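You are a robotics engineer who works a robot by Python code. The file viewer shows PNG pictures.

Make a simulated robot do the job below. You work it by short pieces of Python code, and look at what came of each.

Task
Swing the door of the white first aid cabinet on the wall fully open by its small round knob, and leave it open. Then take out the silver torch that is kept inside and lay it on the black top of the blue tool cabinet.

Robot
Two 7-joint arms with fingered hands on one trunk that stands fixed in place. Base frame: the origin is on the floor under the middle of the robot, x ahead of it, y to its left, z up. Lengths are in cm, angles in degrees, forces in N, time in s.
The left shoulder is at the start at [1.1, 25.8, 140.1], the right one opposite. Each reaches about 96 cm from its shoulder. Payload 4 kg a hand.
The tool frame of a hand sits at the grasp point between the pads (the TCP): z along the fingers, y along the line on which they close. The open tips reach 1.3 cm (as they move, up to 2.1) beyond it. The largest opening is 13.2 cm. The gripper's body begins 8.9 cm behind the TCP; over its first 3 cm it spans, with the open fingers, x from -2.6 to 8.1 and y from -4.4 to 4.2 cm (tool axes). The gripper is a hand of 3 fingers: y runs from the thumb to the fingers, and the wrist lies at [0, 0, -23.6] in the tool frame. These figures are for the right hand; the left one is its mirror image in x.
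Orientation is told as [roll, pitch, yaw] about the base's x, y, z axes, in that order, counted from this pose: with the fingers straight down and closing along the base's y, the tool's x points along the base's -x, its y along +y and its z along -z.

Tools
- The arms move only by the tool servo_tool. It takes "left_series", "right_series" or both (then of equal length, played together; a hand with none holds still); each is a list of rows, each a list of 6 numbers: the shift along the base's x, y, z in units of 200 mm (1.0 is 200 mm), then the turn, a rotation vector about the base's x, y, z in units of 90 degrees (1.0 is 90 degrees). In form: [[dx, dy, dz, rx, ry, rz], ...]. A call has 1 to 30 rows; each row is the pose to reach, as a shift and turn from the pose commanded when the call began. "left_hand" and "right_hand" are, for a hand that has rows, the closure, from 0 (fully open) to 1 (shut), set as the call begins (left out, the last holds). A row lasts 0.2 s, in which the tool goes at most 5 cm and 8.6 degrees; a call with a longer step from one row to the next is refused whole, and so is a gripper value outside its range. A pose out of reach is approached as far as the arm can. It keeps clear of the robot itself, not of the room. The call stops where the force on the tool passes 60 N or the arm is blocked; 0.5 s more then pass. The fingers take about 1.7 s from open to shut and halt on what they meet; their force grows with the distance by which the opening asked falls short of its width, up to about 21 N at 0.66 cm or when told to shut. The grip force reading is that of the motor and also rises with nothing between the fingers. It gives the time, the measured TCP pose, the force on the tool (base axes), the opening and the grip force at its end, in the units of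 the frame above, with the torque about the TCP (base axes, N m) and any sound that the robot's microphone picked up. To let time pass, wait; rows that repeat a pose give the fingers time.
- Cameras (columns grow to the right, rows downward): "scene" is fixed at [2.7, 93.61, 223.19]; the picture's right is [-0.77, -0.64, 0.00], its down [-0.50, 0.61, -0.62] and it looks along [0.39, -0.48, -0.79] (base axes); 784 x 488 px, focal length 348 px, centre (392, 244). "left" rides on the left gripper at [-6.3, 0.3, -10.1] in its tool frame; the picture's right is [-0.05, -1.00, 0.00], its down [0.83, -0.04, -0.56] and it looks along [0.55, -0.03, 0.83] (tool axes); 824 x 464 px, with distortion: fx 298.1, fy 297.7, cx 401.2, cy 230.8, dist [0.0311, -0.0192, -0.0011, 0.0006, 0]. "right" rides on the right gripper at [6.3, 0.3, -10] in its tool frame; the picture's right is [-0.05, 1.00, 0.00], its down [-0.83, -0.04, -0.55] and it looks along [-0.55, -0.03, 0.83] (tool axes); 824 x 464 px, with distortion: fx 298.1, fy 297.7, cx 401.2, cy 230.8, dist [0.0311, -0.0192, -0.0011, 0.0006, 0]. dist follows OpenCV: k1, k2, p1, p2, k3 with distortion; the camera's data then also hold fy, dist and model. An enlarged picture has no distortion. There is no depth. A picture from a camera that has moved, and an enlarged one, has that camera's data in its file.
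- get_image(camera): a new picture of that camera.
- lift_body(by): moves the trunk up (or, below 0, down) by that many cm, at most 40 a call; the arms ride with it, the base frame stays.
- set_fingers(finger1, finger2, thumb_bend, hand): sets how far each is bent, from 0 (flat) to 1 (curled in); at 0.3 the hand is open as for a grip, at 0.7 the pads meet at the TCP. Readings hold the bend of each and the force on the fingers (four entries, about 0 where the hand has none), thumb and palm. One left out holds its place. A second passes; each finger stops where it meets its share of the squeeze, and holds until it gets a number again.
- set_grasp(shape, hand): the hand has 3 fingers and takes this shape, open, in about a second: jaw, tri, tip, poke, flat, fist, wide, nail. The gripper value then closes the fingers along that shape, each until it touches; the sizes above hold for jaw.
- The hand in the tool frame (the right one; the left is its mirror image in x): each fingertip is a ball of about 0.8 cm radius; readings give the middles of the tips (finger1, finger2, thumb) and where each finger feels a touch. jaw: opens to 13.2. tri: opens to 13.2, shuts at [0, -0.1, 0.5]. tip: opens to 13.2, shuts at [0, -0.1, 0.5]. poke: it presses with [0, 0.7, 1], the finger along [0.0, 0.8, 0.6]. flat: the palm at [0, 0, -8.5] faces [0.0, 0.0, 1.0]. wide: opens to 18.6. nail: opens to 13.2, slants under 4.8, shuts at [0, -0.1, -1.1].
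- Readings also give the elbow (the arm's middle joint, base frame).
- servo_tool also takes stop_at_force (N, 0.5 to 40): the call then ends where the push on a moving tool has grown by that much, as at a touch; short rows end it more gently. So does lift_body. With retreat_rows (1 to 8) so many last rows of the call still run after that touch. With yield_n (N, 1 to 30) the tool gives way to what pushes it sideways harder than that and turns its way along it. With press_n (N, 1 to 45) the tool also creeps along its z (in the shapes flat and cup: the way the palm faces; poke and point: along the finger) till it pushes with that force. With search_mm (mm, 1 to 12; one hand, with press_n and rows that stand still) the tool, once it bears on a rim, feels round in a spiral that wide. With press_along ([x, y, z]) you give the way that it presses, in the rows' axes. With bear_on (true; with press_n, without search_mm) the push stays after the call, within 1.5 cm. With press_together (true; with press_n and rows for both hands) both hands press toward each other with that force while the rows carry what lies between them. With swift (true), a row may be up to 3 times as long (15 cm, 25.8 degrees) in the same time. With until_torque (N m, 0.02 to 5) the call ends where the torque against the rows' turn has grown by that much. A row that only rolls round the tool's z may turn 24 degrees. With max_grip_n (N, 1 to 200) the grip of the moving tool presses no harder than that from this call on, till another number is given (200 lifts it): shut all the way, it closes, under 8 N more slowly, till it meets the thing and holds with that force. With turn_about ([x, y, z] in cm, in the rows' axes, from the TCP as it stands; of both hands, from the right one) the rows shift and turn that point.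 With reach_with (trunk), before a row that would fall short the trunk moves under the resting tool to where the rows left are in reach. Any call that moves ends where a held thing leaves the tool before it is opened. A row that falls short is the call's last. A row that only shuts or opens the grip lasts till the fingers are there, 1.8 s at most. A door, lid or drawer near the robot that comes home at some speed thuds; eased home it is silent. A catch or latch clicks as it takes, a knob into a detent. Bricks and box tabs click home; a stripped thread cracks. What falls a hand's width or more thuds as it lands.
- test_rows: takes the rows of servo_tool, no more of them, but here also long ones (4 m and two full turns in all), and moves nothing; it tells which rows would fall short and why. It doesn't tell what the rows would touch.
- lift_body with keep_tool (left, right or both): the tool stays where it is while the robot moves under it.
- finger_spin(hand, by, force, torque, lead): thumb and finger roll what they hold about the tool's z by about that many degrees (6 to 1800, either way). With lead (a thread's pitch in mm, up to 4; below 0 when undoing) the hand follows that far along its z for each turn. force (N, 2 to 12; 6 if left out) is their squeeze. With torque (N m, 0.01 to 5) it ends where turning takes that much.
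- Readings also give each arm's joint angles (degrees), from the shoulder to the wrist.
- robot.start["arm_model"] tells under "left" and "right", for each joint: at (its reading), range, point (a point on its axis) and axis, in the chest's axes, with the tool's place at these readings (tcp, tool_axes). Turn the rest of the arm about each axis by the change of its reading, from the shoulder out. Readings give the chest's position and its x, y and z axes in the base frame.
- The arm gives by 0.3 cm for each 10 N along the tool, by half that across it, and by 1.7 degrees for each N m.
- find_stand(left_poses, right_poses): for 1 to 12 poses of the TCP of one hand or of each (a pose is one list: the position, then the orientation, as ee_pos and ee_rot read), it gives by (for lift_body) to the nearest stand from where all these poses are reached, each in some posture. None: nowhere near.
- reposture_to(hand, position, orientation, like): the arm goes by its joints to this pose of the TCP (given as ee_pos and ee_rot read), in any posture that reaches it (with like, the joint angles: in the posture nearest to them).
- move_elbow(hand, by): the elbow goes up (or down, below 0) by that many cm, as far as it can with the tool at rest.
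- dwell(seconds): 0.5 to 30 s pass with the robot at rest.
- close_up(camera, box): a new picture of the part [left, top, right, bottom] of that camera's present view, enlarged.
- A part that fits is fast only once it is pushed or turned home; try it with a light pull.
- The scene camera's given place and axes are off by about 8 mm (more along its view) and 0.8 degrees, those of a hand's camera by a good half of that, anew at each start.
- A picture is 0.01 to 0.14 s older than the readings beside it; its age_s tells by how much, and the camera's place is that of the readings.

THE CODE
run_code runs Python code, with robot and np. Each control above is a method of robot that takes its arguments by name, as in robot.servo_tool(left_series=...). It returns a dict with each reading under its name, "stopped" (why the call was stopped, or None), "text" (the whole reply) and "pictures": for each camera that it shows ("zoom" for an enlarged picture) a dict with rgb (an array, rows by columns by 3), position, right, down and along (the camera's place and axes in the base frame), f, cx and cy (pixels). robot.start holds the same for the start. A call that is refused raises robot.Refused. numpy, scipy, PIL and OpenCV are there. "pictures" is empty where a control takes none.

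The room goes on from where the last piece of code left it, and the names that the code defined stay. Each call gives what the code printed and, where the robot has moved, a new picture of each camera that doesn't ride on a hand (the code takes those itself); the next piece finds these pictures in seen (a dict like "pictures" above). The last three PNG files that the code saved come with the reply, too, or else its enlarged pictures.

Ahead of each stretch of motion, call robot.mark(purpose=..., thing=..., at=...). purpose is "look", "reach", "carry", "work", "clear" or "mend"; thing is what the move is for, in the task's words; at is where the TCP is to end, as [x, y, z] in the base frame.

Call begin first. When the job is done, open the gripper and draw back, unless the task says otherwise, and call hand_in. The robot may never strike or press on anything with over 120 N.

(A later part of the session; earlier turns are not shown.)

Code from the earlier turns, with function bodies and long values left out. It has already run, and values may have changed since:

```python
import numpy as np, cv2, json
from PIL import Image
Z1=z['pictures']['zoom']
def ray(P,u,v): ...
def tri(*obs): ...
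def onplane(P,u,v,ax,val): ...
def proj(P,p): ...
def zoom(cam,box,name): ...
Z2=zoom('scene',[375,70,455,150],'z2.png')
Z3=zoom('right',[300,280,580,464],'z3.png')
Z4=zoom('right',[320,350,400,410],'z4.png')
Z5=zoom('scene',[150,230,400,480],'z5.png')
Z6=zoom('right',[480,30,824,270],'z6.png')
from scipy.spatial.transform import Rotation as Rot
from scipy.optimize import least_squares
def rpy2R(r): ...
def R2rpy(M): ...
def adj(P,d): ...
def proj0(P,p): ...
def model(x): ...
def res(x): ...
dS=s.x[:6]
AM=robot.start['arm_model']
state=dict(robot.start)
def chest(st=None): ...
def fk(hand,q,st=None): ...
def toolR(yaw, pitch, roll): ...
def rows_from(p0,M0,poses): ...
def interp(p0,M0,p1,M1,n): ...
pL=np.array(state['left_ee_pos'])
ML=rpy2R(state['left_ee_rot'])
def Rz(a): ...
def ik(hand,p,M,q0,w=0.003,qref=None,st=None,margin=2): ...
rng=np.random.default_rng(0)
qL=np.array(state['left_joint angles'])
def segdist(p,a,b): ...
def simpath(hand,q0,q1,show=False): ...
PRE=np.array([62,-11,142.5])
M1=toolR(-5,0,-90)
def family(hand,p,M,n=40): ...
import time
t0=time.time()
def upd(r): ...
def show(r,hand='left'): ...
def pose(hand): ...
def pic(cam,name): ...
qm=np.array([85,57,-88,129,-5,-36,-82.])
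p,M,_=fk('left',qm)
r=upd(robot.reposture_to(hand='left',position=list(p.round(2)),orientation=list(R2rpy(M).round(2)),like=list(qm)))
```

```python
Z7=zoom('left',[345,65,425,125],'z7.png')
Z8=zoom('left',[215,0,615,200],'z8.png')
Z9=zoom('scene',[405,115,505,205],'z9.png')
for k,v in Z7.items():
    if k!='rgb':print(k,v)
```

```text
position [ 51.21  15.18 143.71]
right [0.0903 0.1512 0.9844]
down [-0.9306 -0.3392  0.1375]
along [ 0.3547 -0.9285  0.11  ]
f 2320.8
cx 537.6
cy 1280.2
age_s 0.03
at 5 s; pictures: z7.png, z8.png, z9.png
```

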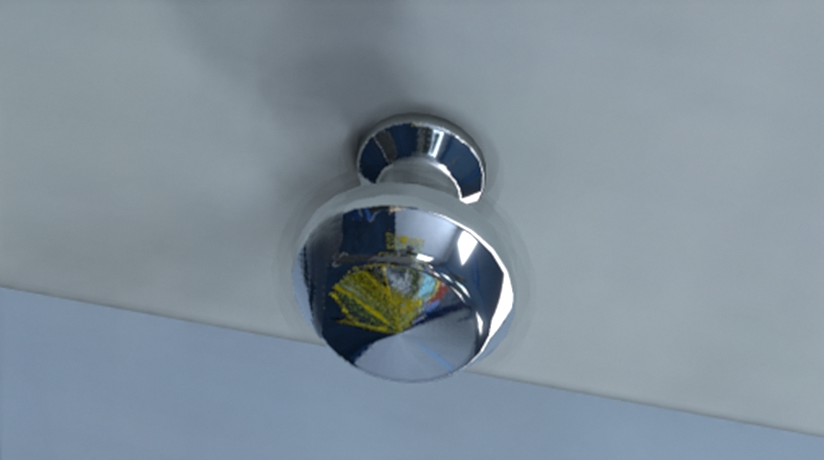

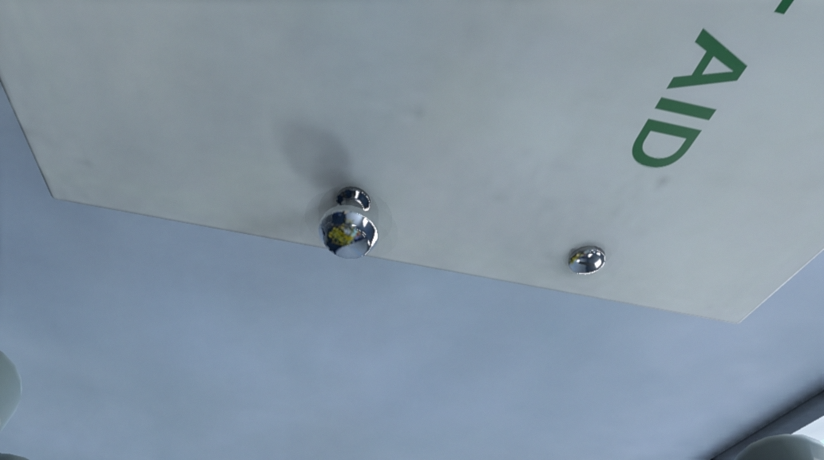

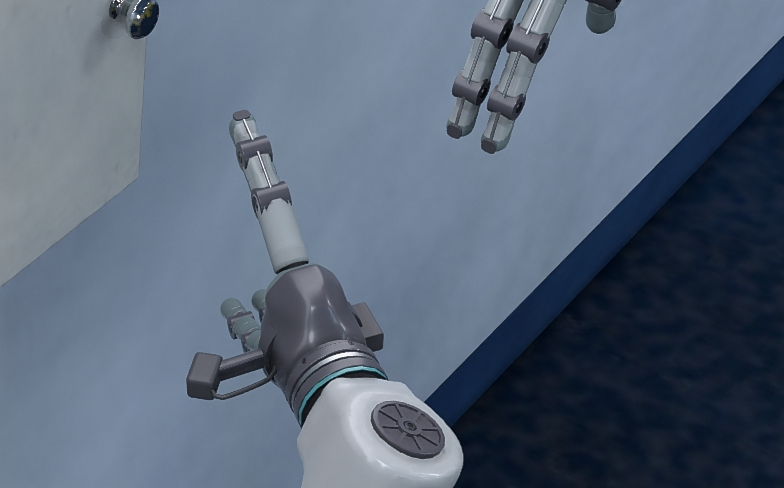

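```python
def tipw(hand,i):
    p,M=pose(hand);return p+M@np.array(state[hand+'_fingertips'][i])
tips1=[tipw('left',2),tipw('left',0),tipw('left',1),tipw('right',0),tipw('right',1),tipw('right',2)]
for t in tips1: print(t.round(1),proj(adj(Z9,dS),t),proj(Z9,t))
def adjh(P,d):  # error in camera's own axes
    B=np.array([P['right'],P['down'],P['along']]).T
    return adj(P,np.r_[B@d[:3],B@d[3:]])
names=['xd','yR','yL','zB','zT','xw','kx','ky','kz','tx0','tx1','ty0','ty1','tz','yaw','yaw2','lx','ly','lz']
x0=np.r_[np.zeros(18),[80,-17,18,124,170,95,77.5,-13,142.5,48,95,42,110,95,0,0,79,-13,155]]
extra=[]
def model2(x):
    g=dict(zip(names,x[18:]))
    def W(p,yaw=g['yaw'],c=np.array([80,0,0])): return Rot.from_euler('z',yaw,degrees=True).apply(np.array(p)-c)+c
    def T(p): return W(p,g['yaw']+g['yaw2'],np.array([75,75,0]))
    kf=[g['kx'],g['ky'],g['kz']];lk=[g['lx'],g['ly'],g['lz']]
    ob=[(Z1,0,W([g['xd'],g['yR'],g['zB']]),(493,350)),(Z1,0,W([g['xd'],g['yL'],g['zB']]),(357,457)),
        (Z1,0,W([g['xd'],g['yR'],g['zT']]),(509,69)),(Z1,0,W([g['xd'],g['yL'],g['zT']]),(330,167)),
        (Z1,0,W([g['xw'],g['yL'],g['zT']]),(241,128)),(Z1,0,W([g['xw'],g['yR'],g['zT']]),(425,40)),(Z1,0,W([g['xw'],g['yL'],g['zB']]),(287,418)),
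        (Z3,1,W([g['xd'],g['yR'],g['zB']]),(176,51)),(Z3,1,W([g['xd'],g['yL'],g['zB']]),(615,33)),
        (Z2,0,kf,(362,292)),(Z4,1,kf,(351,183)),(Z7,2,kf,(401,332)),
        (Z8,2,W([g['xd'],g['yR'],g['zB']]),(52,197)),(Z8,2,W([g['xd'],g['yR'],g['zT']]),(739,323)),
        (Z8,2,lk,(586,260)),(Z2,0,lk,(347,60)),
        (Z5,0,T([g['tx0'],g['ty0'],g['tz']]),(596,144)),(Z5,0,T([g['tx1'],g['ty0'],g['tz']]),(446,36)),(Z5,0,T([g['tx1'],g['ty1'],g['tz']]),(173,261)),(Z5,0,T([g['tx0'],g['ty1'],g['tz']]),(326,439)),
        (Z6,1,T([g['tx0'],g['ty0'],g['tz']]),(303,141)),(Z6,1,T([g['tx1'],g['ty0'],g['tz']]),(222,434)),(Z6,1,T([g['tx1'],g['ty1'],g['tz']]),(635,416)),
        (Z9,0,tips1[0],(242,124)),(Z9,0,tips1[3],(459,126)),(Z9,0,tips1[4],(493,141)),(Z9,0,tips1[5],(601,20))]
    for P,c,f,uv in extra: ob.append((P,c,f(g,W),uv))
    return ob
def res2(x):
    r=[]
    for P,c,p,uv in model2(x):
        r+=list((proj0(adjh(P,x[6*c:6*c+6]),p)-uv)/P['f']/0.0018)
    r+=list(x[:3]/0.7)+list(x[3:6]/0.6)+list(x[6:9]/0.35)+list(x[9:12]/0.35)+list(x[12:15]/0.35)+list(x[15:18]/0.35)+[x[18+15]/2]
    return np.array(r)
def fit():
    global X,G
    s=least_squares(res2,x0);X=s.x;G=dict(zip(names,s.x[18:].round(2).tolist()))
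    print(s.x[:18].round(2).reshape(3,6));print(G);print(res2(s.x).round(1))
    print(dict(zip(names,np.sqrt(np.diag(np.linalg.inv(s.jac.T@s.jac)))[18:].round(2).tolist())))
fit()
def C(P,c): return adjh(P,X[6*c:6*c+6])
print('base',tri((C(Z2,0),327,281),(C(Z7,2),422,170)))
print('head',tri((C(Z2,0),355,292),(C(Z7,2),404,280),(C(Z4,1),360,212)))
d=(np.array([G['kx']+.8,G['ky'],G['kz']])-Z7['position'])@Z7['along'];print('diam',224/Z7['f']*d,'base',128/Z7['f']*d,'neck',85/Z7['f']*d)
```

```text
[ 56.5   4.8 152.3] [251.  120.9] [287.1 113.6]
[ 56.3   4.1 137.4] [238.2 299.9] [273.4 292.9]
[ 55.    2.2 137.7] [270.2 291.6] [305.7 284.5]
[ 40.3   3.7 158.1] [500.6 131. ] [538.9 123.5]
[ 42.6   3.7 158.1] [466.7 115.8] [504.6 108.2]
[ 41.3 -11.2 158.3] [608.9  11.6] [648.4   2.2]
[[ 0.6  -0.13 -0.42  0.25  0.95  0.05]
 [-0.04  0.1  -0.32  0.6   0.12 -0.17]
 [-0.07  0.03  0.15 -0.1  -0.07 -0.05]]
{'xd': 79.92, 'yR': -17.24, 'yL': 18.44, 'zB': 125.16, 'zT': 170.93, 'xw': 94.88, 'kx': 76.63, 'ky': -12.89, 'kz': 143.48, 'tx0': 48.08, 'tx1': 94.15, 'ty0': 42.01, 'ty1': 109.97, 'tz': 96.25, 'yaw': 0.49, 'yaw2': 0.1, 'lx': 79.79, 'ly': -13.92, 'lz': 158.15}
[ -0.2  -0.3  -0.4   0.3   0.   -0.3  -0.   -0.3  -0.    0.4  -0.4  -0.
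   0.5  -0.2   0.4  -0.1  -0.   -0.    0.8   1.   -0.2   0.2   0.1  -0.2
   0.    0.2  -0.1   0.1  -0.   -0.    0.1  -0.   -0.4   0.6  -0.8   0.
  -0.   -0.2   0.4  -0.3   1.2   0.4  -2.3   0.2   0.5  -0.9   0.7   1.1
   9.9   3.8 -10.1  -5.1   0.   -0.2   0.9  -0.2  -0.6   0.4   1.6   0.1
  -0.1   0.3  -0.9   1.7   0.3  -0.5  -0.2   0.1   0.4  -0.3  -0.2  -0.2
   0.1]
{'xd': 0.31, 'yR': 0.34, 'yL': 0.26, 'zB': 0.37, 'zT': 0.21, 'xw': 0.41, 'kx': 0.31, 'ky': 0.32, 'kz': 0.25, 'tx0': 0.41, 'tx1': 0.62, 'ty0': 0.3, 'ty1': 0.62, 'tz': 0.6, 'yaw': 0.35, 'yaw2': 0.28, 'lx': 0.36, 'ly': 0.38, 'lz': 0.23}
base (array([ 79.72, -12.76, 143.43]), [0.04, 0.04])
head (array([ 77.52, -12.84, 143.45]), [0.06, 0.05, 0.06])
diam 3.410761847638745 base 1.9490067700792826 neck 1.2942623082557736
at 5 s; pictures: none, as the robot has not moved
```

```python
tips1[3],tips1[4]=tips1[4],tips1[3]
fit()
print('head',tri((C(Z2,0),355,292),(C(Z7,2),404,280),(C(Z4,1),360,212)))
K=tri((C(Z2,0),355,292),(C(Z7,2),404,280),(C(Z4,1),360,212))[0]
def smooth(n):
    t=np.arange(1,n+1)/n
    return 0.5*t+0.5*(3*t*t-2*t**3)
def bez(pts,t):
    pts=[np.array(p,float) for p in pts]
    while len(pts)>1: pts=[a+(b-a)*t for a,b in zip(pts[:-1],pts[1:])]
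    return pts[0]
def curve(hand,ctrl,M1,n=None,step=3.6,rstep=6.5,rot_end=1.0):
    p0,M0=pose(hand);rv=Rot.from_matrix(M1@M0.T).as_rotvec()
    P=np.array([bez([p0]+list(ctrl),t) for t in np.linspace(0,1,201)])
    sl=np.r_[0,np.cumsum(np.linalg.norm(np.diff(P,axis=0),axis=1))]
    if n is None:n=int(max(2,np.ceil(sl[-1]/step),np.ceil(np.degrees(np.linalg.norm(rv))/rstep/rot_end)))
    out=[]
    for s_ in smooth(n):
        p=np.array([np.interp(s_*sl[-1],sl,P[:,i]) for i in range(3)])
        out.append((p,Rot.from_rotvec(rv*min(1,s_/rot_end)).as_matrix()@M0))
    return out
def rows(hand,poses):
    p0,M0=pose(hand);return [[float(v) for v in r_] for r_ in rows_from(p0,M0,poses)]
Mg=toolR(5,0,-90)
pre=K-Mg[:,2]*6.5
ps=curve('left',[pre-Mg[:,2]*7,pre],Mg)
t=robot.test_rows(left_series=rows('left',ps+[(K,Mg)]));print(len(ps),t['text'])
```

```text
[[ 0.62 -0.27 -0.07  0.24  0.97  0.06]
 [-0.02  0.1  -0.29  0.6   0.12 -0.16]
 [-0.05  0.06  0.18 -0.13 -0.06 -0.05]]
{'xd': 79.8, 'yR': -17.18, 'yL': 18.39, 'zB': 125.26, 'zT': 170.89, 'xw': 94.71, 'kx': 76.53, 'ky': -12.85, 'kz': 143.51, 'tx0': 48.07, 'tx1': 93.98, 'ty0': 41.88, 'ty1': 109.62, 'tz': 96.46, 'yaw': 0.48, 'yaw2': 0.09, 'lx': 79.68, 'ly': -13.88, 'lz': 158.14}
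[-0.3 -0.3 -0.5  0.3  0.  -0.3 -0.  -0.3 -0.   0.4 -0.4 -0.   0.4 -0.2
  0.4 -0.1 -0.1 -0.   0.8  1.  -0.2  0.2  0.1 -0.2  0.   0.2 -0.1  0.1
 -0.  -0.   0.1 -0.  -0.4  0.6 -0.8 -0.  -0.  -0.2  0.4 -0.3  1.2  0.4
 -2.3  0.2  0.5 -0.9  0.6  1.1 -0.  -0.7 -0.1 -0.6  0.2 -0.3  0.9 -0.4
 -0.1  0.4  1.6  0.1 -0.1  0.3 -0.8  1.7  0.3 -0.5 -0.1  0.2  0.5 -0.4
 -0.2 -0.1  0. ]
{'xd': 0.31, 'yR': 0.34, 'yL': 0.26, 'zB': 0.37, 'zT': 0.21, 'xw': 0.41, 'kx': 0.31, 'ky': 0.32, 'kz': 0.25, 'tx0': 0.41, 'tx1': 0.62, 'ty0': 0.3, 'ty1': 0.62, 'tz': 0.59, 'yaw': 0.35, 'yaw2': 0.28, 'lx': 0.36, 'ly': 0.37, 'lz': 0.23}
head (array([ 77.41, -12.8 , 143.48]), [0.06, 0.05, 0.06])
7 every row is in reach
left fingertips at the last pose, as now bent (base frame): [[77.8, -11.5, 136.1], [78.0, -13.9, 136.1], [77.9, -12.8, 151.0]]
at 5 s; pictures: scene
```

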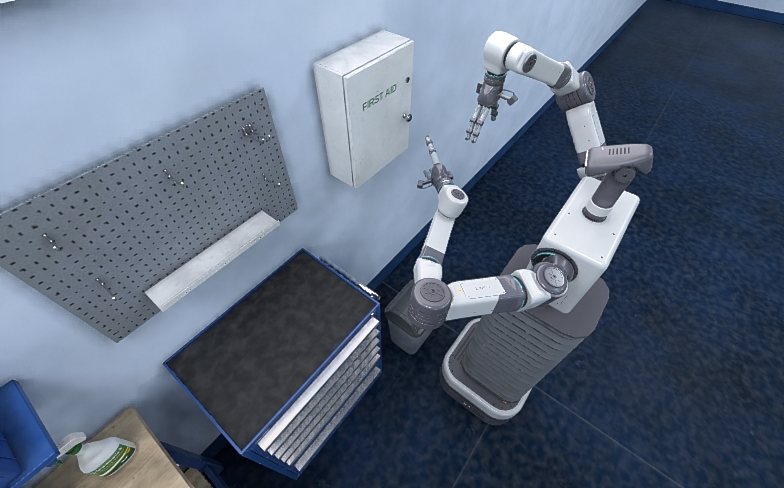

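```python
robot.mark(purpose='reach',thing='knob of the first aid cabinet door',at=[float(v) for v in K])
r=upd(robot.servo_tool(left_series=rows('left',ps),left_hand=0.55));show(r);print(r['left_fingertips'])
L2=pic('left','l2.png')
u,v=proj(L2,K);print(u,v)
Z10=zoom('left',[int(u-110),int(max(0,v-70)),int(u+110),int(v+70)],'z10.png')
print(proj(C(Z10,2),[G['kx'],G['ky'],G['kz']]))
```

```text
stopped: None
  ee_pos [70.82, -13.3, 143.64]
  ee_rot [-89.7, -0.2, 94.9]
  contact_force [-0.8, -1.4, 0.1]
  moment [-0.01, -0.01, 0.01]
  grip_width 5.86
  grasp_force 0.2
  finger forces [0.0, 0.0, 0.0, 0.1, 0.0, 0.0]
  joint angles [104.6, -3.9, -110.5, 75.8, 17.0, -79.5, -73.4]
  elbow [34.06, 20.45, 147.27]
[[-1.31, 3.69, 0.49], [1.23, 3.68, 0.54], [-0.03, -3.79, 0.39]]
399.9 167.9
[420.3 241.6]
at 8 s; pictures: scene, l2.png, z10.png
```

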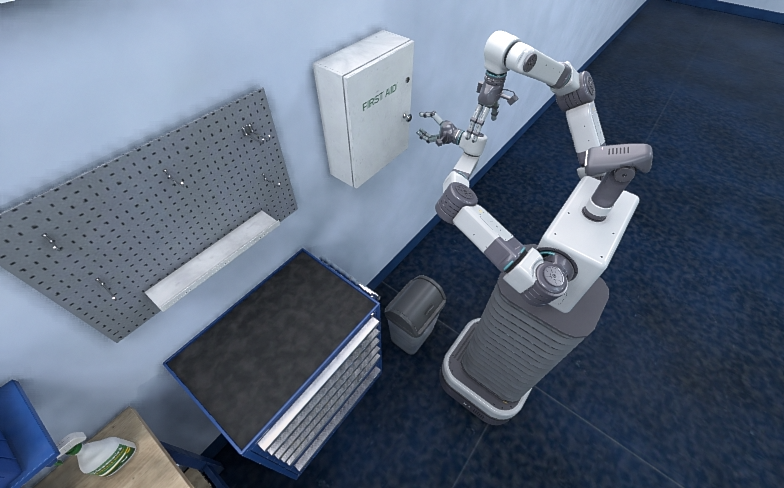

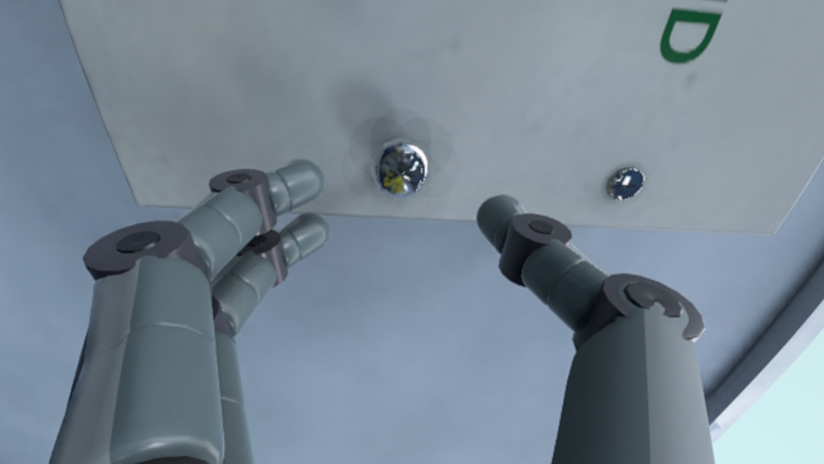

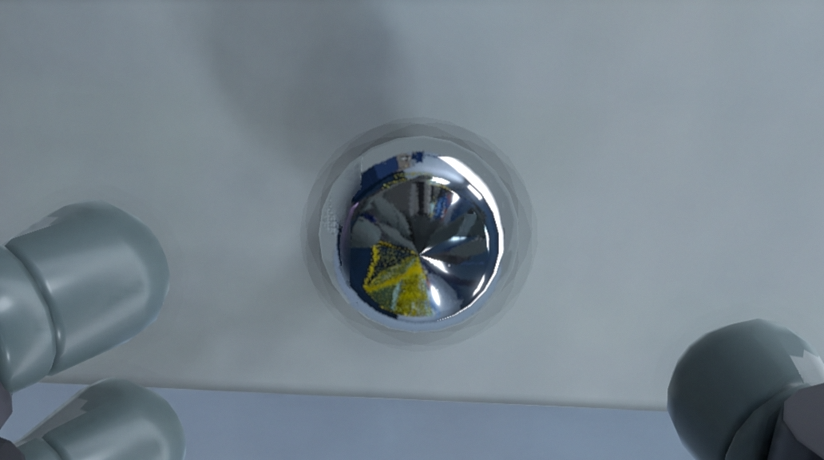

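```python
extra+= [(Z10,2,lambda g,W:[g['kx'],g['ky'],g['kz']],(420,255)),
 (L2,2,lambda g,W:W([g['xd'],g['yR'],g['zB']]),(137,204.5)),(L2,2,lambda g,W:W([g['xd'],g['yR'],g['zT']]),(775,233.5))]
fit()
K=tri((C(Z2,0),355,292),(C(Z7,2),404,280),(C(Z4,1),360,212),(C(Z10,2),417,234));print(K);K=K[0]
print('base',tri((C(Z2,0),327,281),(C(Z7,2),422,170)))
for i in range(3):print(proj(C(Z10,2),tipw('left',i)),proj(C(L2,2),tipw('left',i)))
Z11=zoom('scene',[385,90,465,160],'z11.png')
Z12=zoom('scene',[310,55,370,105],'z12.png')
Z13=zoom('scene',[320,150,380,195],'z13.png')
```

```text
[[ 0.45 -0.5   0.84  0.3   1.12  0.27]
 [-0.21  0.07 -0.28  0.59 -0.    0.08]
 [-0.03  0.13  0.69 -0.32 -0.16 -0.01]]
{'xd': 79.55, 'yR': -17.41, 'yL': 17.93, 'zB': 125.5, 'zT': 170.7, 'xw': 94.45, 'kx': 76.38, 'ky': -13.25, 'kz': 143.53, 'tx0': 48.33, 'tx1': 93.97, 'ty0': 41.3, 'ty1': 108.64, 'tz': 96.9, 'yaw': 0.16, 'yaw2': 0.16, 'lx': 79.42, 'ly': -14.22, 'lz': 158.06}
[-0.  -0.4 -0.3  0.   0.2  0.   0.2 -0.1  0.   0.5 -0.4  0.3  0.4 -0.6
  0.9 -0.   0.2  0.1  0.9  0.6 -0.9  0.1 -0.6 -0.2 -0.4  0.9  1.2  0.
 -0.  -0.1  0.4 -0.  -0.1  0.5 -0.7 -0.1 -0.2 -0.2  0.4 -0.2  1.3  0.5
 -2.2  0.2  0.3 -1.1 -0.2  1.4 -0.3 -0.6 -0.2 -0.5 -0.1 -0.6  0.3 -0.3
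  0.  -0.2 -0.5  0.3  0.6 -0.7  1.2  0.5  1.9  0.5 -0.6  0.2 -0.8  1.7
 -0.   0.2 -0.1  0.4  2.  -0.9 -0.5 -0.   0.1]
{'xd': 0.16, 'yR': 0.17, 'yL': 0.18, 'zB': 0.24, 'zT': 0.18, 'xw': 0.28, 'kx': 0.16, 'ky': 0.16, 'kz': 0.19, 'tx0': 0.38, 'tx1': 0.52, 'ty0': 0.23, 'ty1': 0.47, 'tz': 0.43, 'yaw': 0.33, 'yaw2': 0.27, 'lx': 0.26, 'ly': 0.28, 'lz': 0.2}
(array([ 77.23, -13.15, 143.5 ]), [0.07, 0.02, 0.1, 0.04])
base (array([ 79.33, -12.98, 143.52]), [0.07, 0.07])
[105.1 275. ] [305.7 180.9]
[132.3 458.2] [314.1 236.6]
[743.  407.4] [499.6 221.1]
at 8 s; pictures: z11.png, z12.png, z13.png
```

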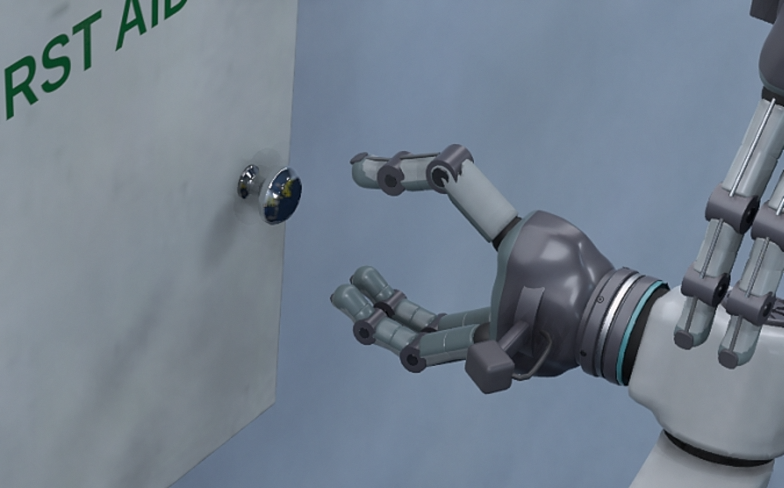

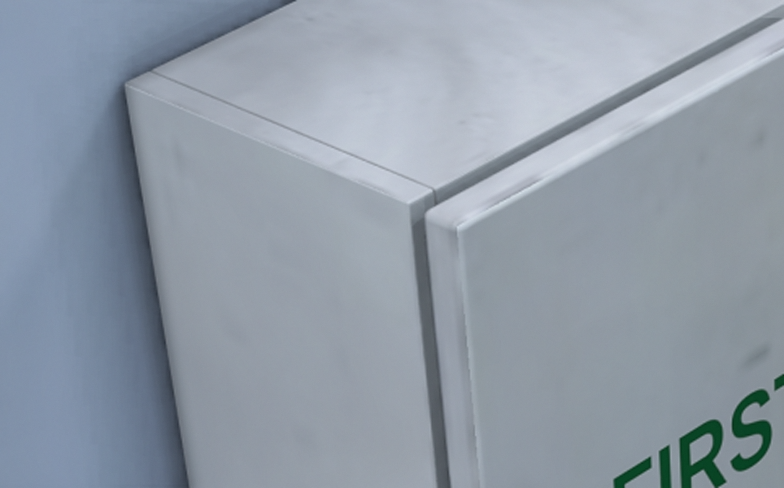

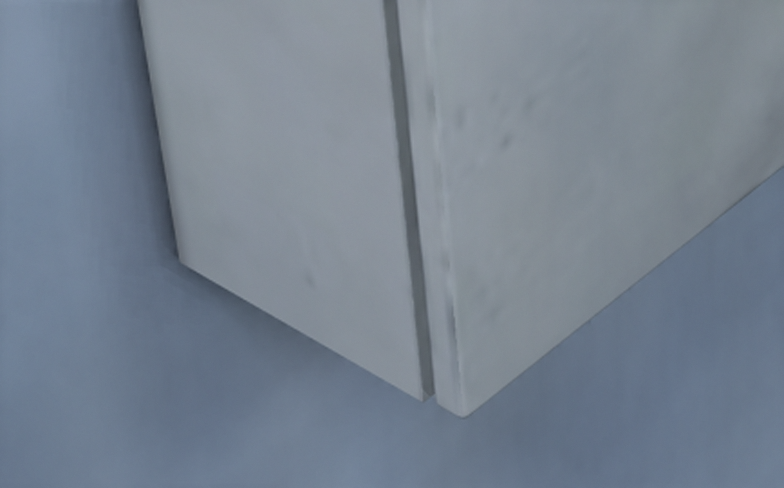

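```python
Kg=np.array([77.75,-13.12,143.5])
robot.mark(purpose='reach',thing='knob of the first aid cabinet door',at=[float(v) for v in Kg])
r=upd(robot.servo_tool(left_series=rows('left',curve('left',[Kg],Mg,n=5))));show(r)
if r['stopped'] is None and np.linalg.norm(r['left_contact_force'])<5:
    r=upd(robot.servo_tool(left_series=[[0]*6],left_hand=1.0));print(r['text'])
L3=pic('left','l3.png')
Z14=zoom('scene',[385,90,465,160],'z14.png')
```

```text
stopped: None
  ee_pos [77.9, -13.26, 143.09]
  ee_rot [-89.7, -0.2, 94.9]
  contact_force [0.7, -0.1, -0.4]
  moment [-0.03, -0.03, -0.01]
  grip_width 5.87
  grasp_force 0.0
  finger forces [0.1, 0.0, 0.0, 0.0, 0.1, 0.0]
  joint angles [101.7, -9.7, -113.4, 57.1, 18.0, -67.1, -74.7]
  elbow [33.71, 17.35, 145.39]
time: 11.6
left_ee_pos: [77.89, -13.08, 143.31]
left_ee_rot: [-89.7, -0.2, 94.9]
left_contact_force: [2.2, -1.0, 1.9]
left_mean force: [0.28, 0.16, 0.29]
left_moment: [0.01, -0.07, -0.01]
left_grip_width: 2.37
left_grasp_force: 21.0
left_shape: jaw
left_bend: [0.66, 0.66, 0.61]
left_finger forces: [3.5, 3.5, 0.0, 0.0, 8.2, 0.0]
left_fingertips: [[-1.13, 1.36, 0.54], [1.14, 1.46, 0.48], [0.0, -2.26, 0.4]]
left_touch: [[-0.79, 1.21, -0.04], [0.9, 1.49, -0.19], [0.04, -1.79, -0.11]]
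left_joint angles: [101.7, -9.7, -113.4, 57.0, 17.9, -67.0, -74.7]
left_elbow: [33.71, 17.35, 145.39]
right_ee_pos: [41.4, -3.95, 158.89]
right_ee_rot: [0.0, 0.1, 0.0]
right_contact_force: [-0.6, -0.6, -0.1]
right_mean force: [-0.07, 0.14, 0.08]
right_moment: [0.02, 0.0, -0.01]
right_grip_width: 13.2
right_grasp_force: 0.1
right_shape: jaw
right_bend: [0.3, 0.3, 0.3]
right_finger forces: [0.0, 0.0, 0.0, 0.0, 0.0, 0.0]
right_fingertips: [[1.15, 7.39, 0.63], [-1.12, 7.43, 0.58], [0.08, -7.46, 0.38]]
right_joint angles: [137.3, 17.5, -83.2, 78.8, 133.8, -115.4, -15.5]
right_elbow: [23.51, -33.13, 164.78]
left joints allow a turn about the tool's z of: [110.0, -270.0]
trunk travel left (down, up): [-42.5, 3.7]
chest position: [-2.41, -0.14, 139.91]
chest axes: [[1.0, 0.0, -0.0079], [0.0, 1.0, 0.0008], [0.0079, -0.0008, 1.0]]
at 12 s; pictures: scene, l3.png, z14.png
```

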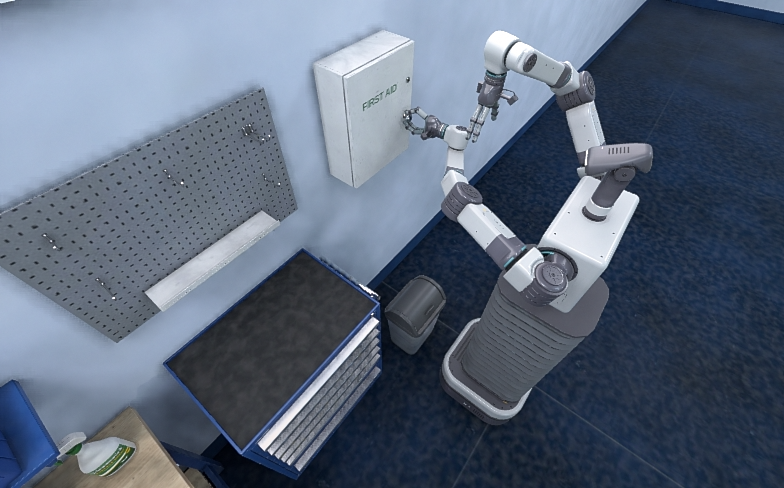

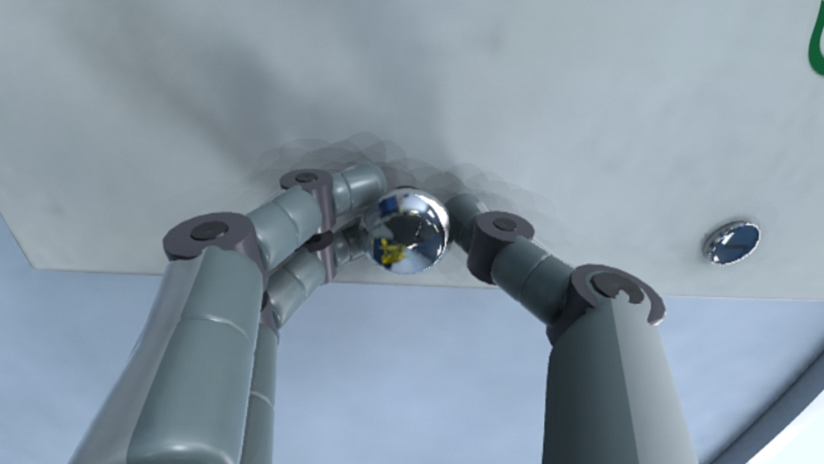

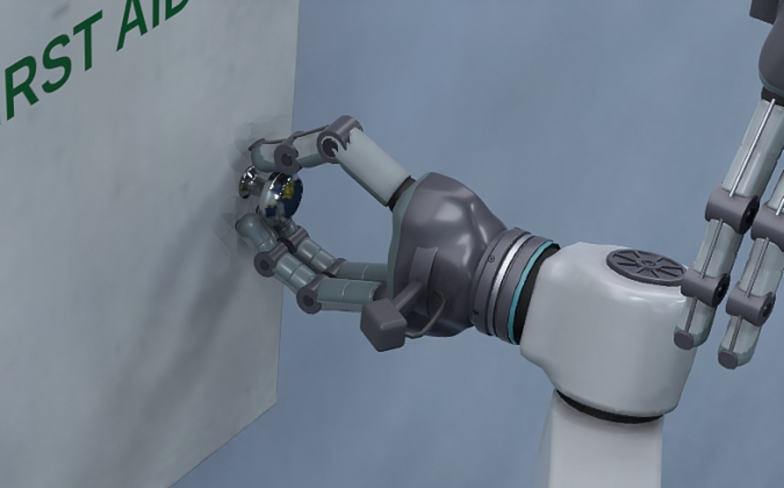

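```python
H=np.array([80.3,17.9,143.4]);P0,M0g=pose('left')
def arc(angles,swiv=None):
    p,M=pose('left');h=np.array([H[0],H[1],p[2]])
    swiv=swiv if swiv is not None else [0]*len(angles)
    return [(h+Rz(-a)@(p-h),Rz(-a+s_)@M) for a,s_ in zip(angles,swiv)]
def doorang():
    p,M=pose('left');a=P0-H;b=p-H
    return (np.degrees(np.arctan2(a[1],a[0])-np.arctan2(b[1],b[0]))+90)%360-90, np.linalg.norm(b[:2]), -np.degrees(np.arctan2(M[1,2],M[0,2]))+4.9
t=robot.test_rows(left_series=rows('left',arc(list(range(5,136,5)))));print(t['text'])
robot.mark(purpose='work',thing='door of the first aid cabinet, by its knob',at=[float(v) for v in (H+Rz(-110)@(P0-H)).round(1)])
ang=[0.7,1.6,2.8,4.5,7,10,13.5,17,21,25,29,33,37,41,44,46]
r=upd(robot.servo_tool(left_series=rows('left',arc(ang)),yield_n=6));print(r['text']);print(doorang())
R2=pic('right','r2.png');L4=pic('left','l4.png')
```

```text
left hand would fall short: row 24, 25, 26, 27 (row 24: joint 6 at its end (1 is at the shoulder); short by 2.0 cm and 4.0 degrees; no clear posture reaches the last pose from here; with reach_with the robot looks for a place from which the rows are in reach)
left fingertips at the last pose, as now bent (base frame): [[60.7, 40.3, 141.9], [58.9, 41.9, 141.8], [59.9, 41.2, 145.6]]
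time: 15.2
left_ee_pos: [56.0, -1.95, 143.35]
left_ee_rot: [-89.9, -0.2, 48.7]
left_contact_force: [-3.4, -2.9, 2.2]
left_moment: [0.07, -0.1, -0.13]
left_grip_width: 2.06
left_grasp_force: 21.2
left_shape: jaw
left_bend: [0.69, 0.69, 0.62]
left_finger forces: [8.1, 16.8, 0.1, 0.0, 18.7, 0.0]
left_fingertips: [[-1.23, 0.99, 0.37], [1.21, 1.15, 0.29], [-0.04, -2.04, 0.32]]
left_touch: [[-0.89, 1.29, -0.26], [1.22, 1.35, 0.32], [-0.02, -1.75, -0.24]]
left_joint angles: [104.4, 48.3, -108.9, 122.3, -15.5, -32.8, -67.9]
left_elbow: [25.49, 49.23, 144.97]
right_ee_pos: [41.32, -3.75, 158.73]
right_ee_rot: [0.0, 0.1, -0.1]
right_contact_force: [-0.1, 0.7, 0.0]
right_moment: [0.0, 0.0, 0.01]
right_grip_width: 13.2
right_grasp_force: 0.0
right_shape: jaw
right_bend: [0.3, 0.3, 0.3]
right_finger forces: [0.0, 0.0, 0.0, 0.0, 0.1, 0.0]
right_fingertips: [[1.15, 7.39, 0.63], [-1.12, 7.43, 0.58], [0.08, -7.46, 0.38]]
right_joint angles: [137.1, 17.3, -83.3, 78.5, 133.6, -115.4, -15.7]
right_elbow: [23.76, -33.21, 164.62]
left joints allow a turn about the tool's z of: [150.0, -300.0]
trunk travel left (down, up): [-42.5, 3.7]
chest position: [-2.7, 0.12, 140.0]
chest axes: [[1.0, -0.0001, -0.0059], [0.0001, 1.0, -0.0004], [0.0059, 0.0004, 1.0]]
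(np.float64(46.30735934338941), np.float64(31.376942170963694), np.float64(46.19965093450404))
at 15 s; pictures: scene, r2.png, l4.png
```

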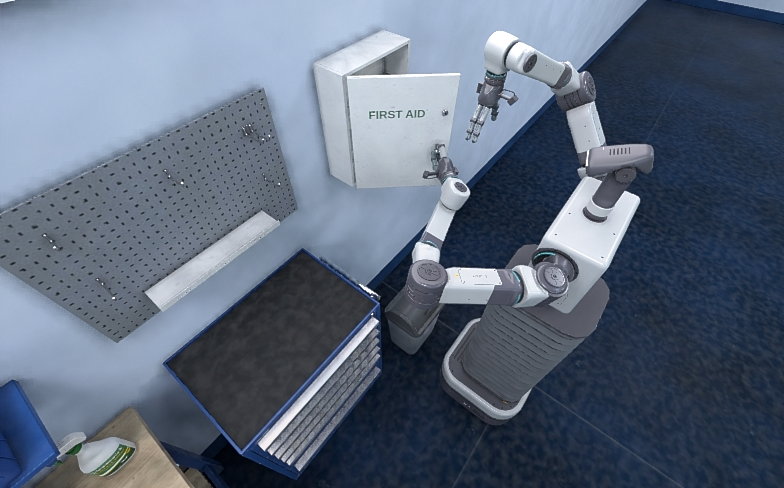

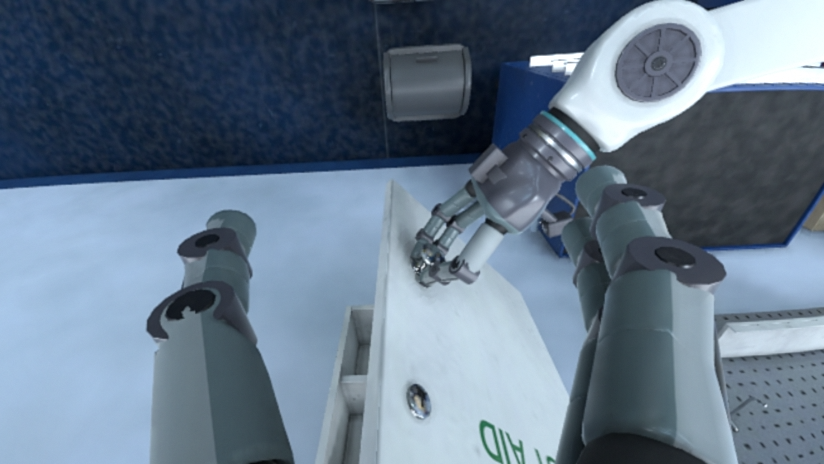

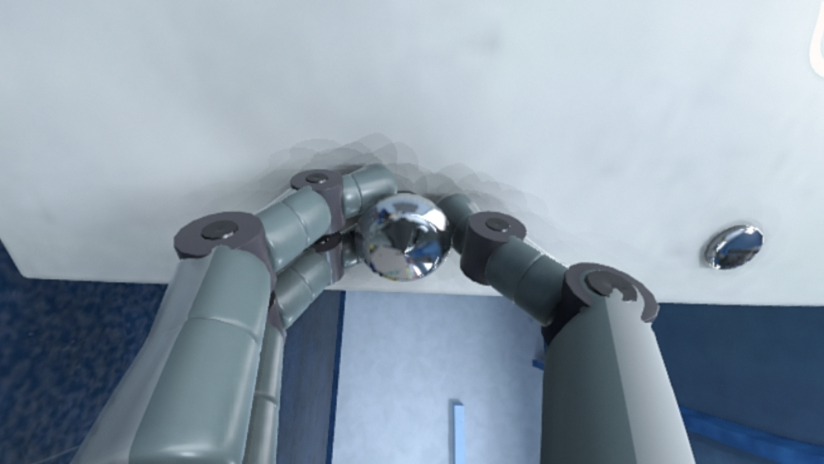

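```python
H=np.array([79.5,17.9,143.4])
ang=[2,5,9,13,17,21,25,29,32.5,35,37]
r=upd(robot.servo_tool(left_series=rows('left',arc(ang)),yield_n=6));show(r);print(doorang())
if r['stopped'] is None and r['left_grip_width']>1.2:
    a0=doorang()[2]
    ang=list(np.linspace(0,114-a0,21)[1:])
    r=upd(robot.servo_tool(left_series=rows('left',arc(ang)),yield_n=6,stop_at_force=8));print(r['text']);print(doorang())
R2=pic('right','r2.png');L4=pic('left','l4.png')
```

```text
stopped: None
  ee_pos [48.85, 16.34, 143.38]
  ee_rot [-90.0, -0.4, 12.2]
  contact_force [-0.3, -0.6, 2.1]
  moment [-0.02, -0.09, -0.15]
  grip_width 2.02
  grasp_force 21.1
  finger forces [9.1, 19.2, 0.0, 0.0, 20.7, 0.0]
  joint angles [53.3, 73.5, -52.5, 111.4, -14.0, 43.9, -83.0]
  elbow [12.23, 58.08, 134.32]
(np.float64(84.11138918690239), np.float64(30.68967415923473), np.float64(82.70000000000002))
time: 23.2
left_ee_pos: [50.33, 27.21, 143.28]
left_ee_rot: [-90.2, -0.3, -9.5]
left_contact_force: [-4.3, -5.7, 2.6]
left_moment: [0.01, -0.06, -0.09]
left_grip_width: 1.98
left_grasp_force: 20.9
left_shape: jaw
left_bend: [0.7, 0.69, 0.62]
left_finger forces: [8.1, 20.6, 0.1, 0.1, 20.6, 0.0]
left_fingertips: [[-1.23, 0.99, 0.37], [1.21, 1.15, 0.29], [-0.04, -2.04, 0.32]]
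left_touch: [[-0.91, 1.18, -0.42], [1.28, 1.32, 0.21], [0.01, -1.7, -0.37]]
left_joint angles: [61.7, 62.3, -53.8, 79.2, -15.0, 87.7, -82.8]
left_elbow: [17.99, 54.89, 133.04]
right_ee_pos: [41.35, -3.57, 158.84]
right_ee_rot: [-0.1, 0.1, 0.0]
right_contact_force: [0.4, 0.2, -0.3]
right_moment: [-0.05, 0.02, 0.03]
right_grip_width: 13.2
right_grasp_force: 0.1
right_shape: jaw
right_bend: [0.3, 0.3, 0.3]
right_finger forces: [0.1, 0.0, 0.0, 0.1, 0.0, 0.0]
right_fingertips: [[1.15, 7.39, 0.63], [-1.12, 7.43, 0.58], [0.08, -7.46, 0.38]]
right_joint angles: [137.1, 17.3, -83.3, 78.3, 133.6, -115.4, -15.8]
right_elbow: [23.61, -32.84, 164.88]
left joints allow a turn about the tool's z of: [110.0, -270.0]
trunk travel left (down, up): [-42.4, 3.8]
chest position: [-2.49, 0.32, 139.97]
chest axes: [[1.0, 0.0, -0.0065], [0.0, 1.0, -0.0017], [0.0065, 0.0017, 1.0]]
stopped in row 15 (left hand): the force on the tool changed by as much as was asked; the commanded pose now lies on the row's line, as far along as the tool got
(np.float64(104.72625756484862), np.float64(30.619683211947184), np.float64(104.40104719701944))
at 23 s; pictures: scene, r2.png, l4.png
```

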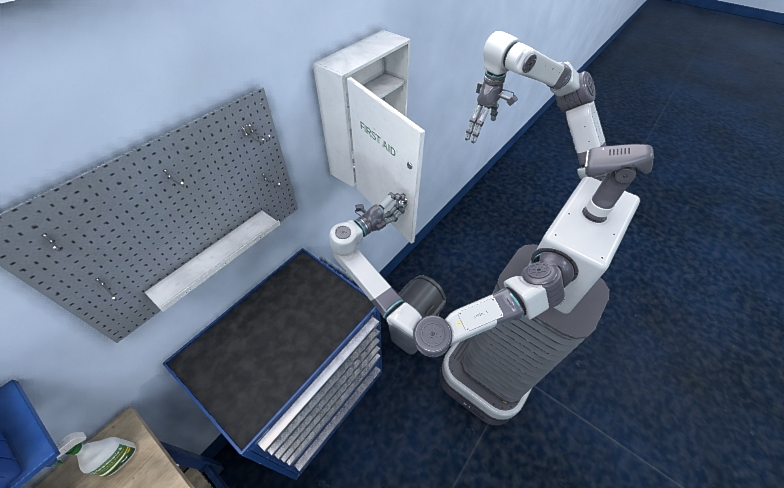

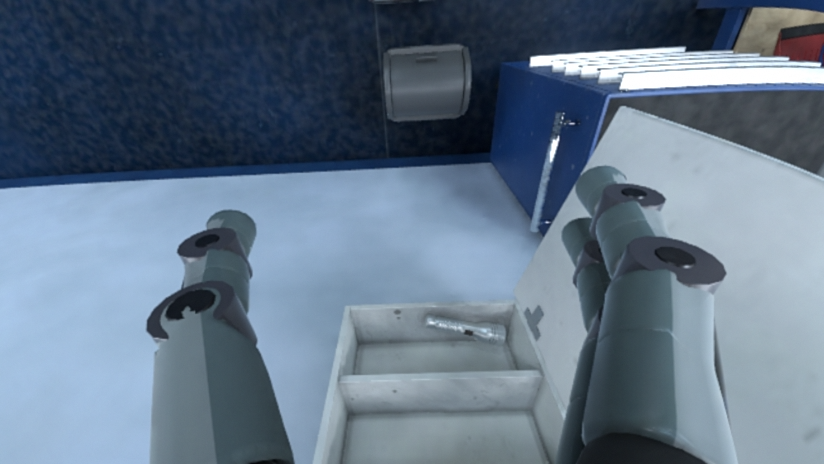

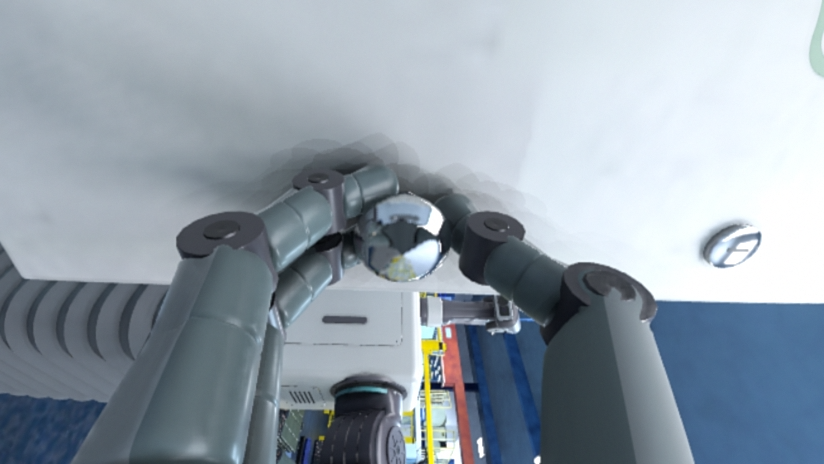

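```python
Z15=zoom('right',[410,295,530,365],'z15.png')
Z16=zoom('right',[310,280,580,464],'z16.png')
Z17=zoom('scene',[305,20,445,250],'z17.png')
```

```text
at 23 s; pictures: z15.png, z16.png, z17.png
```

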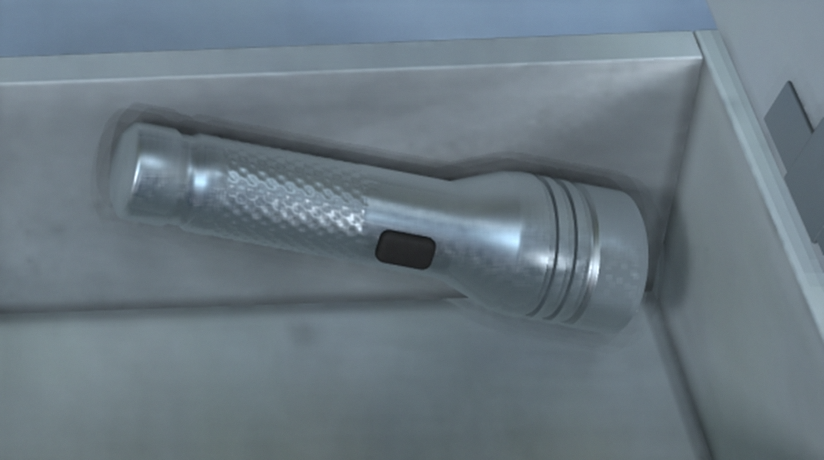

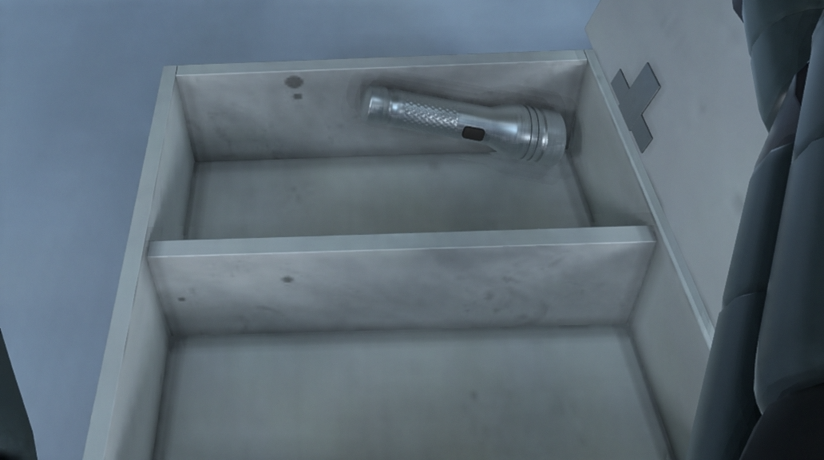

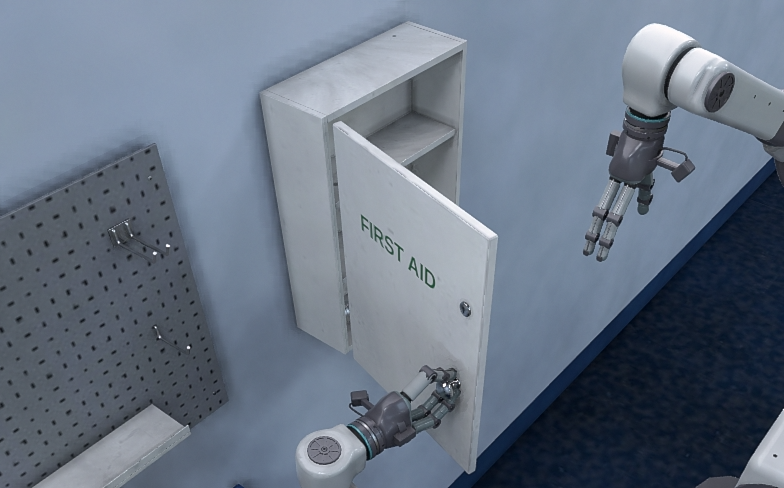

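```python
A=C(Z16,1);B=C(Z15,1)
xf=81.7
print('body front: bottom outer R',onplane(A,164,66,0,xf),onplane(A,164,66,2,G['zB']))
print('body front: bottom outer L',onplane(A,594,50,0,xf),onplane(A,594,50,2,G['zB']))
print('floor front R,L',onplane(A,176,75,0,xf),onplane(A,586,59,0,xf))
zf=(onplane(A,176,75,0,xf)[2]+onplane(A,586,59,0,xf)[2])/2
print('floor back R,L',onplane(A,196,162,2,zf),onplane(B,655,292,2,zf))
print('shelf front bottom R,L',onplane(A,149,241,0,xf),onplane(A,648,226,0,xf),'top',onplane(A,147,257,0,xf),onplane(A,655,240,0,xf))
print('shelf front bottom R,L',onplane(A,149,241,0,xf+1),onplane(A,648,226,0,xf+1))
for nm,(u,v),rpx in (('tail',(135,170),50),('knurl start',(230,186),47),('knurl end',(365,212),47),('button',(405,220),47),('head start',(515,243),72),('head end',(622,260),73)):
    p=onplane(B,u,v,2,zf+1.6);d=(p-B['position'])@B['along'];rr=rpx/B['f']*d
    rr*= ((p-B['position'])@B['along'])/np.linalg.norm(p-B['position'])
    print(nm,onplane(B,u,v,2,zf+rr),round(rr,2))
D=C(Z17,0)
a=onplane(D,497,237,2,G['zT']);b=onplane(D,333,124,2,G['zT']);c_=onplane(D,490,240,2,G['zT'])
print('door top',a,c_,b,np.degrees(np.arctan2(*(c_-b)[[1,0]])))
print('door bottom free',onplane(D,470,474,2,G['zB']),onplane(D,476,470,2,G['zB']))
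print('body top front L',onplane(D,326,120,2,G['zT']),'R',onplane(D,467,41,2,G['zT']))
```

```text
body front: bottom outer R [ 81.7  -17.51 125.04] [ 81.21 -17.36 125.5 ]
body front: bottom outer L [ 81.7   17.96 125.02] [ 81.19  17.73 125.5 ]
floor front R,L [ 81.7  -16.36 126.07] [ 81.7   17.02 125.95]
floor back R,L [ 93.11 -16.21 126.01] [ 93.08  17.2  126.01]
shelf front bottom R,L [ 81.7  -16.09 140.41] [ 81.7  16.5 140.4] top [ 81.7  -16.03 141.5 ] [ 81.7   16.58 141.36]
shelf front bottom R,L [ 82.7  -16.36 139.79] [ 82.7   16.92 139.79]
tail [ 84.22  -0.58 127.5 ] 1.49
knurl start [ 85.23   2.42 127.41] 1.4
knurl end [ 86.7    6.74 127.4 ] 1.39
button [ 87.16   8.04 127.4 ] 1.39
head start [ 87.54  11.41 128.13] 2.12
head end [ 88.54  14.9  128.14] 2.13
door top [ 44.77  25.71 170.7 ] [ 45.06  26.76 170.7 ] [ 79.28  17.92 170.7 ] 165.51552803796173
door bottom free [ 44.81  26.84 125.5 ] [ 44.54  25.5  125.5 ]
body top front L [ 80.87  17.7  170.7 ] R [ 81.7  -17.73 170.7 ]
at 23 s; pictures: none, as the robot has not moved
```

```python
def intool(P,u,v,p,M,xt=0):
    o,d=ray(P,u,v);o=M.T@(o-p);d=M.T@d;return (o+d*(xt-o[0])/d[0]).round(1)
p11=np.array([70.82,-13.3,143.64]);M11=rpy2R([-89.7,-0.2,94.9]);E=C(Z11,0)
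for nm,uv,xt in (('thumb tip',(367,174),0),('th dist joint',(390,180),-1),('th mid joint',(441,177),-1.2),('th base',(510,233),0),('f tip',(345,298),-1.25),('f dist joint',(365,333),-2.2),('f mid joint',(411,361),-2.4),('cam',(490,365),-6.3)):
    print(nm,intool(E,*uv,p11,M11,xt))
p14=np.array([77.89,-13.08,143.31]);E=C(Z14,0)
for nm,uv,xt in (('thumb tip',(264,155),0),('th dist joint',(286,160),-1),('th mid joint',(332,146),-1.2),('th base',(405,195),0),('f tip',(252,228),-1.25),('f dist joint',(265,263),-2.2),('f mid joint',(308,300),-2.4),('cam',(383,322),-6.3)):
    print(nm,intool(E,*uv,p14,M11,xt))
for pit in (40,45,50,55,60):
    for roll in(-90,90):
        print(pit,roll,robot.find_stand(left_poses=[[85.3,5,128.3]+list(R2rpy(toolR(-15,pit,roll)))])['text'])
Z18=zoom('scene',[325,175,425,255],'z18.png')
```

```text
thumb tip [ 0.  -3.3  0.5]
th dist joint [-1.  -4.1 -1.5]
th mid joint [-1.2 -5.5 -4.8]
th base [-0.  -2.9 -8.8]
f tip [-1.2  4.1  0.6]
f dist joint [-2.2  5.1 -1.4]
f mid joint [-2.4  5.6 -4.7]
cam [ -6.3   1.  -11.5]
thumb tip [ 0.  -2.2  0.5]
th dist joint [-1.  -3.1 -1.6]
th mid joint [-1.2 -5.1 -4.6]
th base [ 0.  -2.9 -8.9]
f tip [-1.2  1.8  0.3]
f dist joint [-2.2  3.1 -1.2]
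f mid joint [-2.4  4.3 -4.4]
cam [ -6.3   0.9 -11.5]
40 -90 by: 0.0
40 90 by: 0.0
45 -90 by: None
45 90 by: None
50 -90 by: None
50 90 by: None
55 -90 by: None
55 90 by: None
60 -90 by: None
60 90 by: None
at 23 s; pictures: scene, z18.png
```

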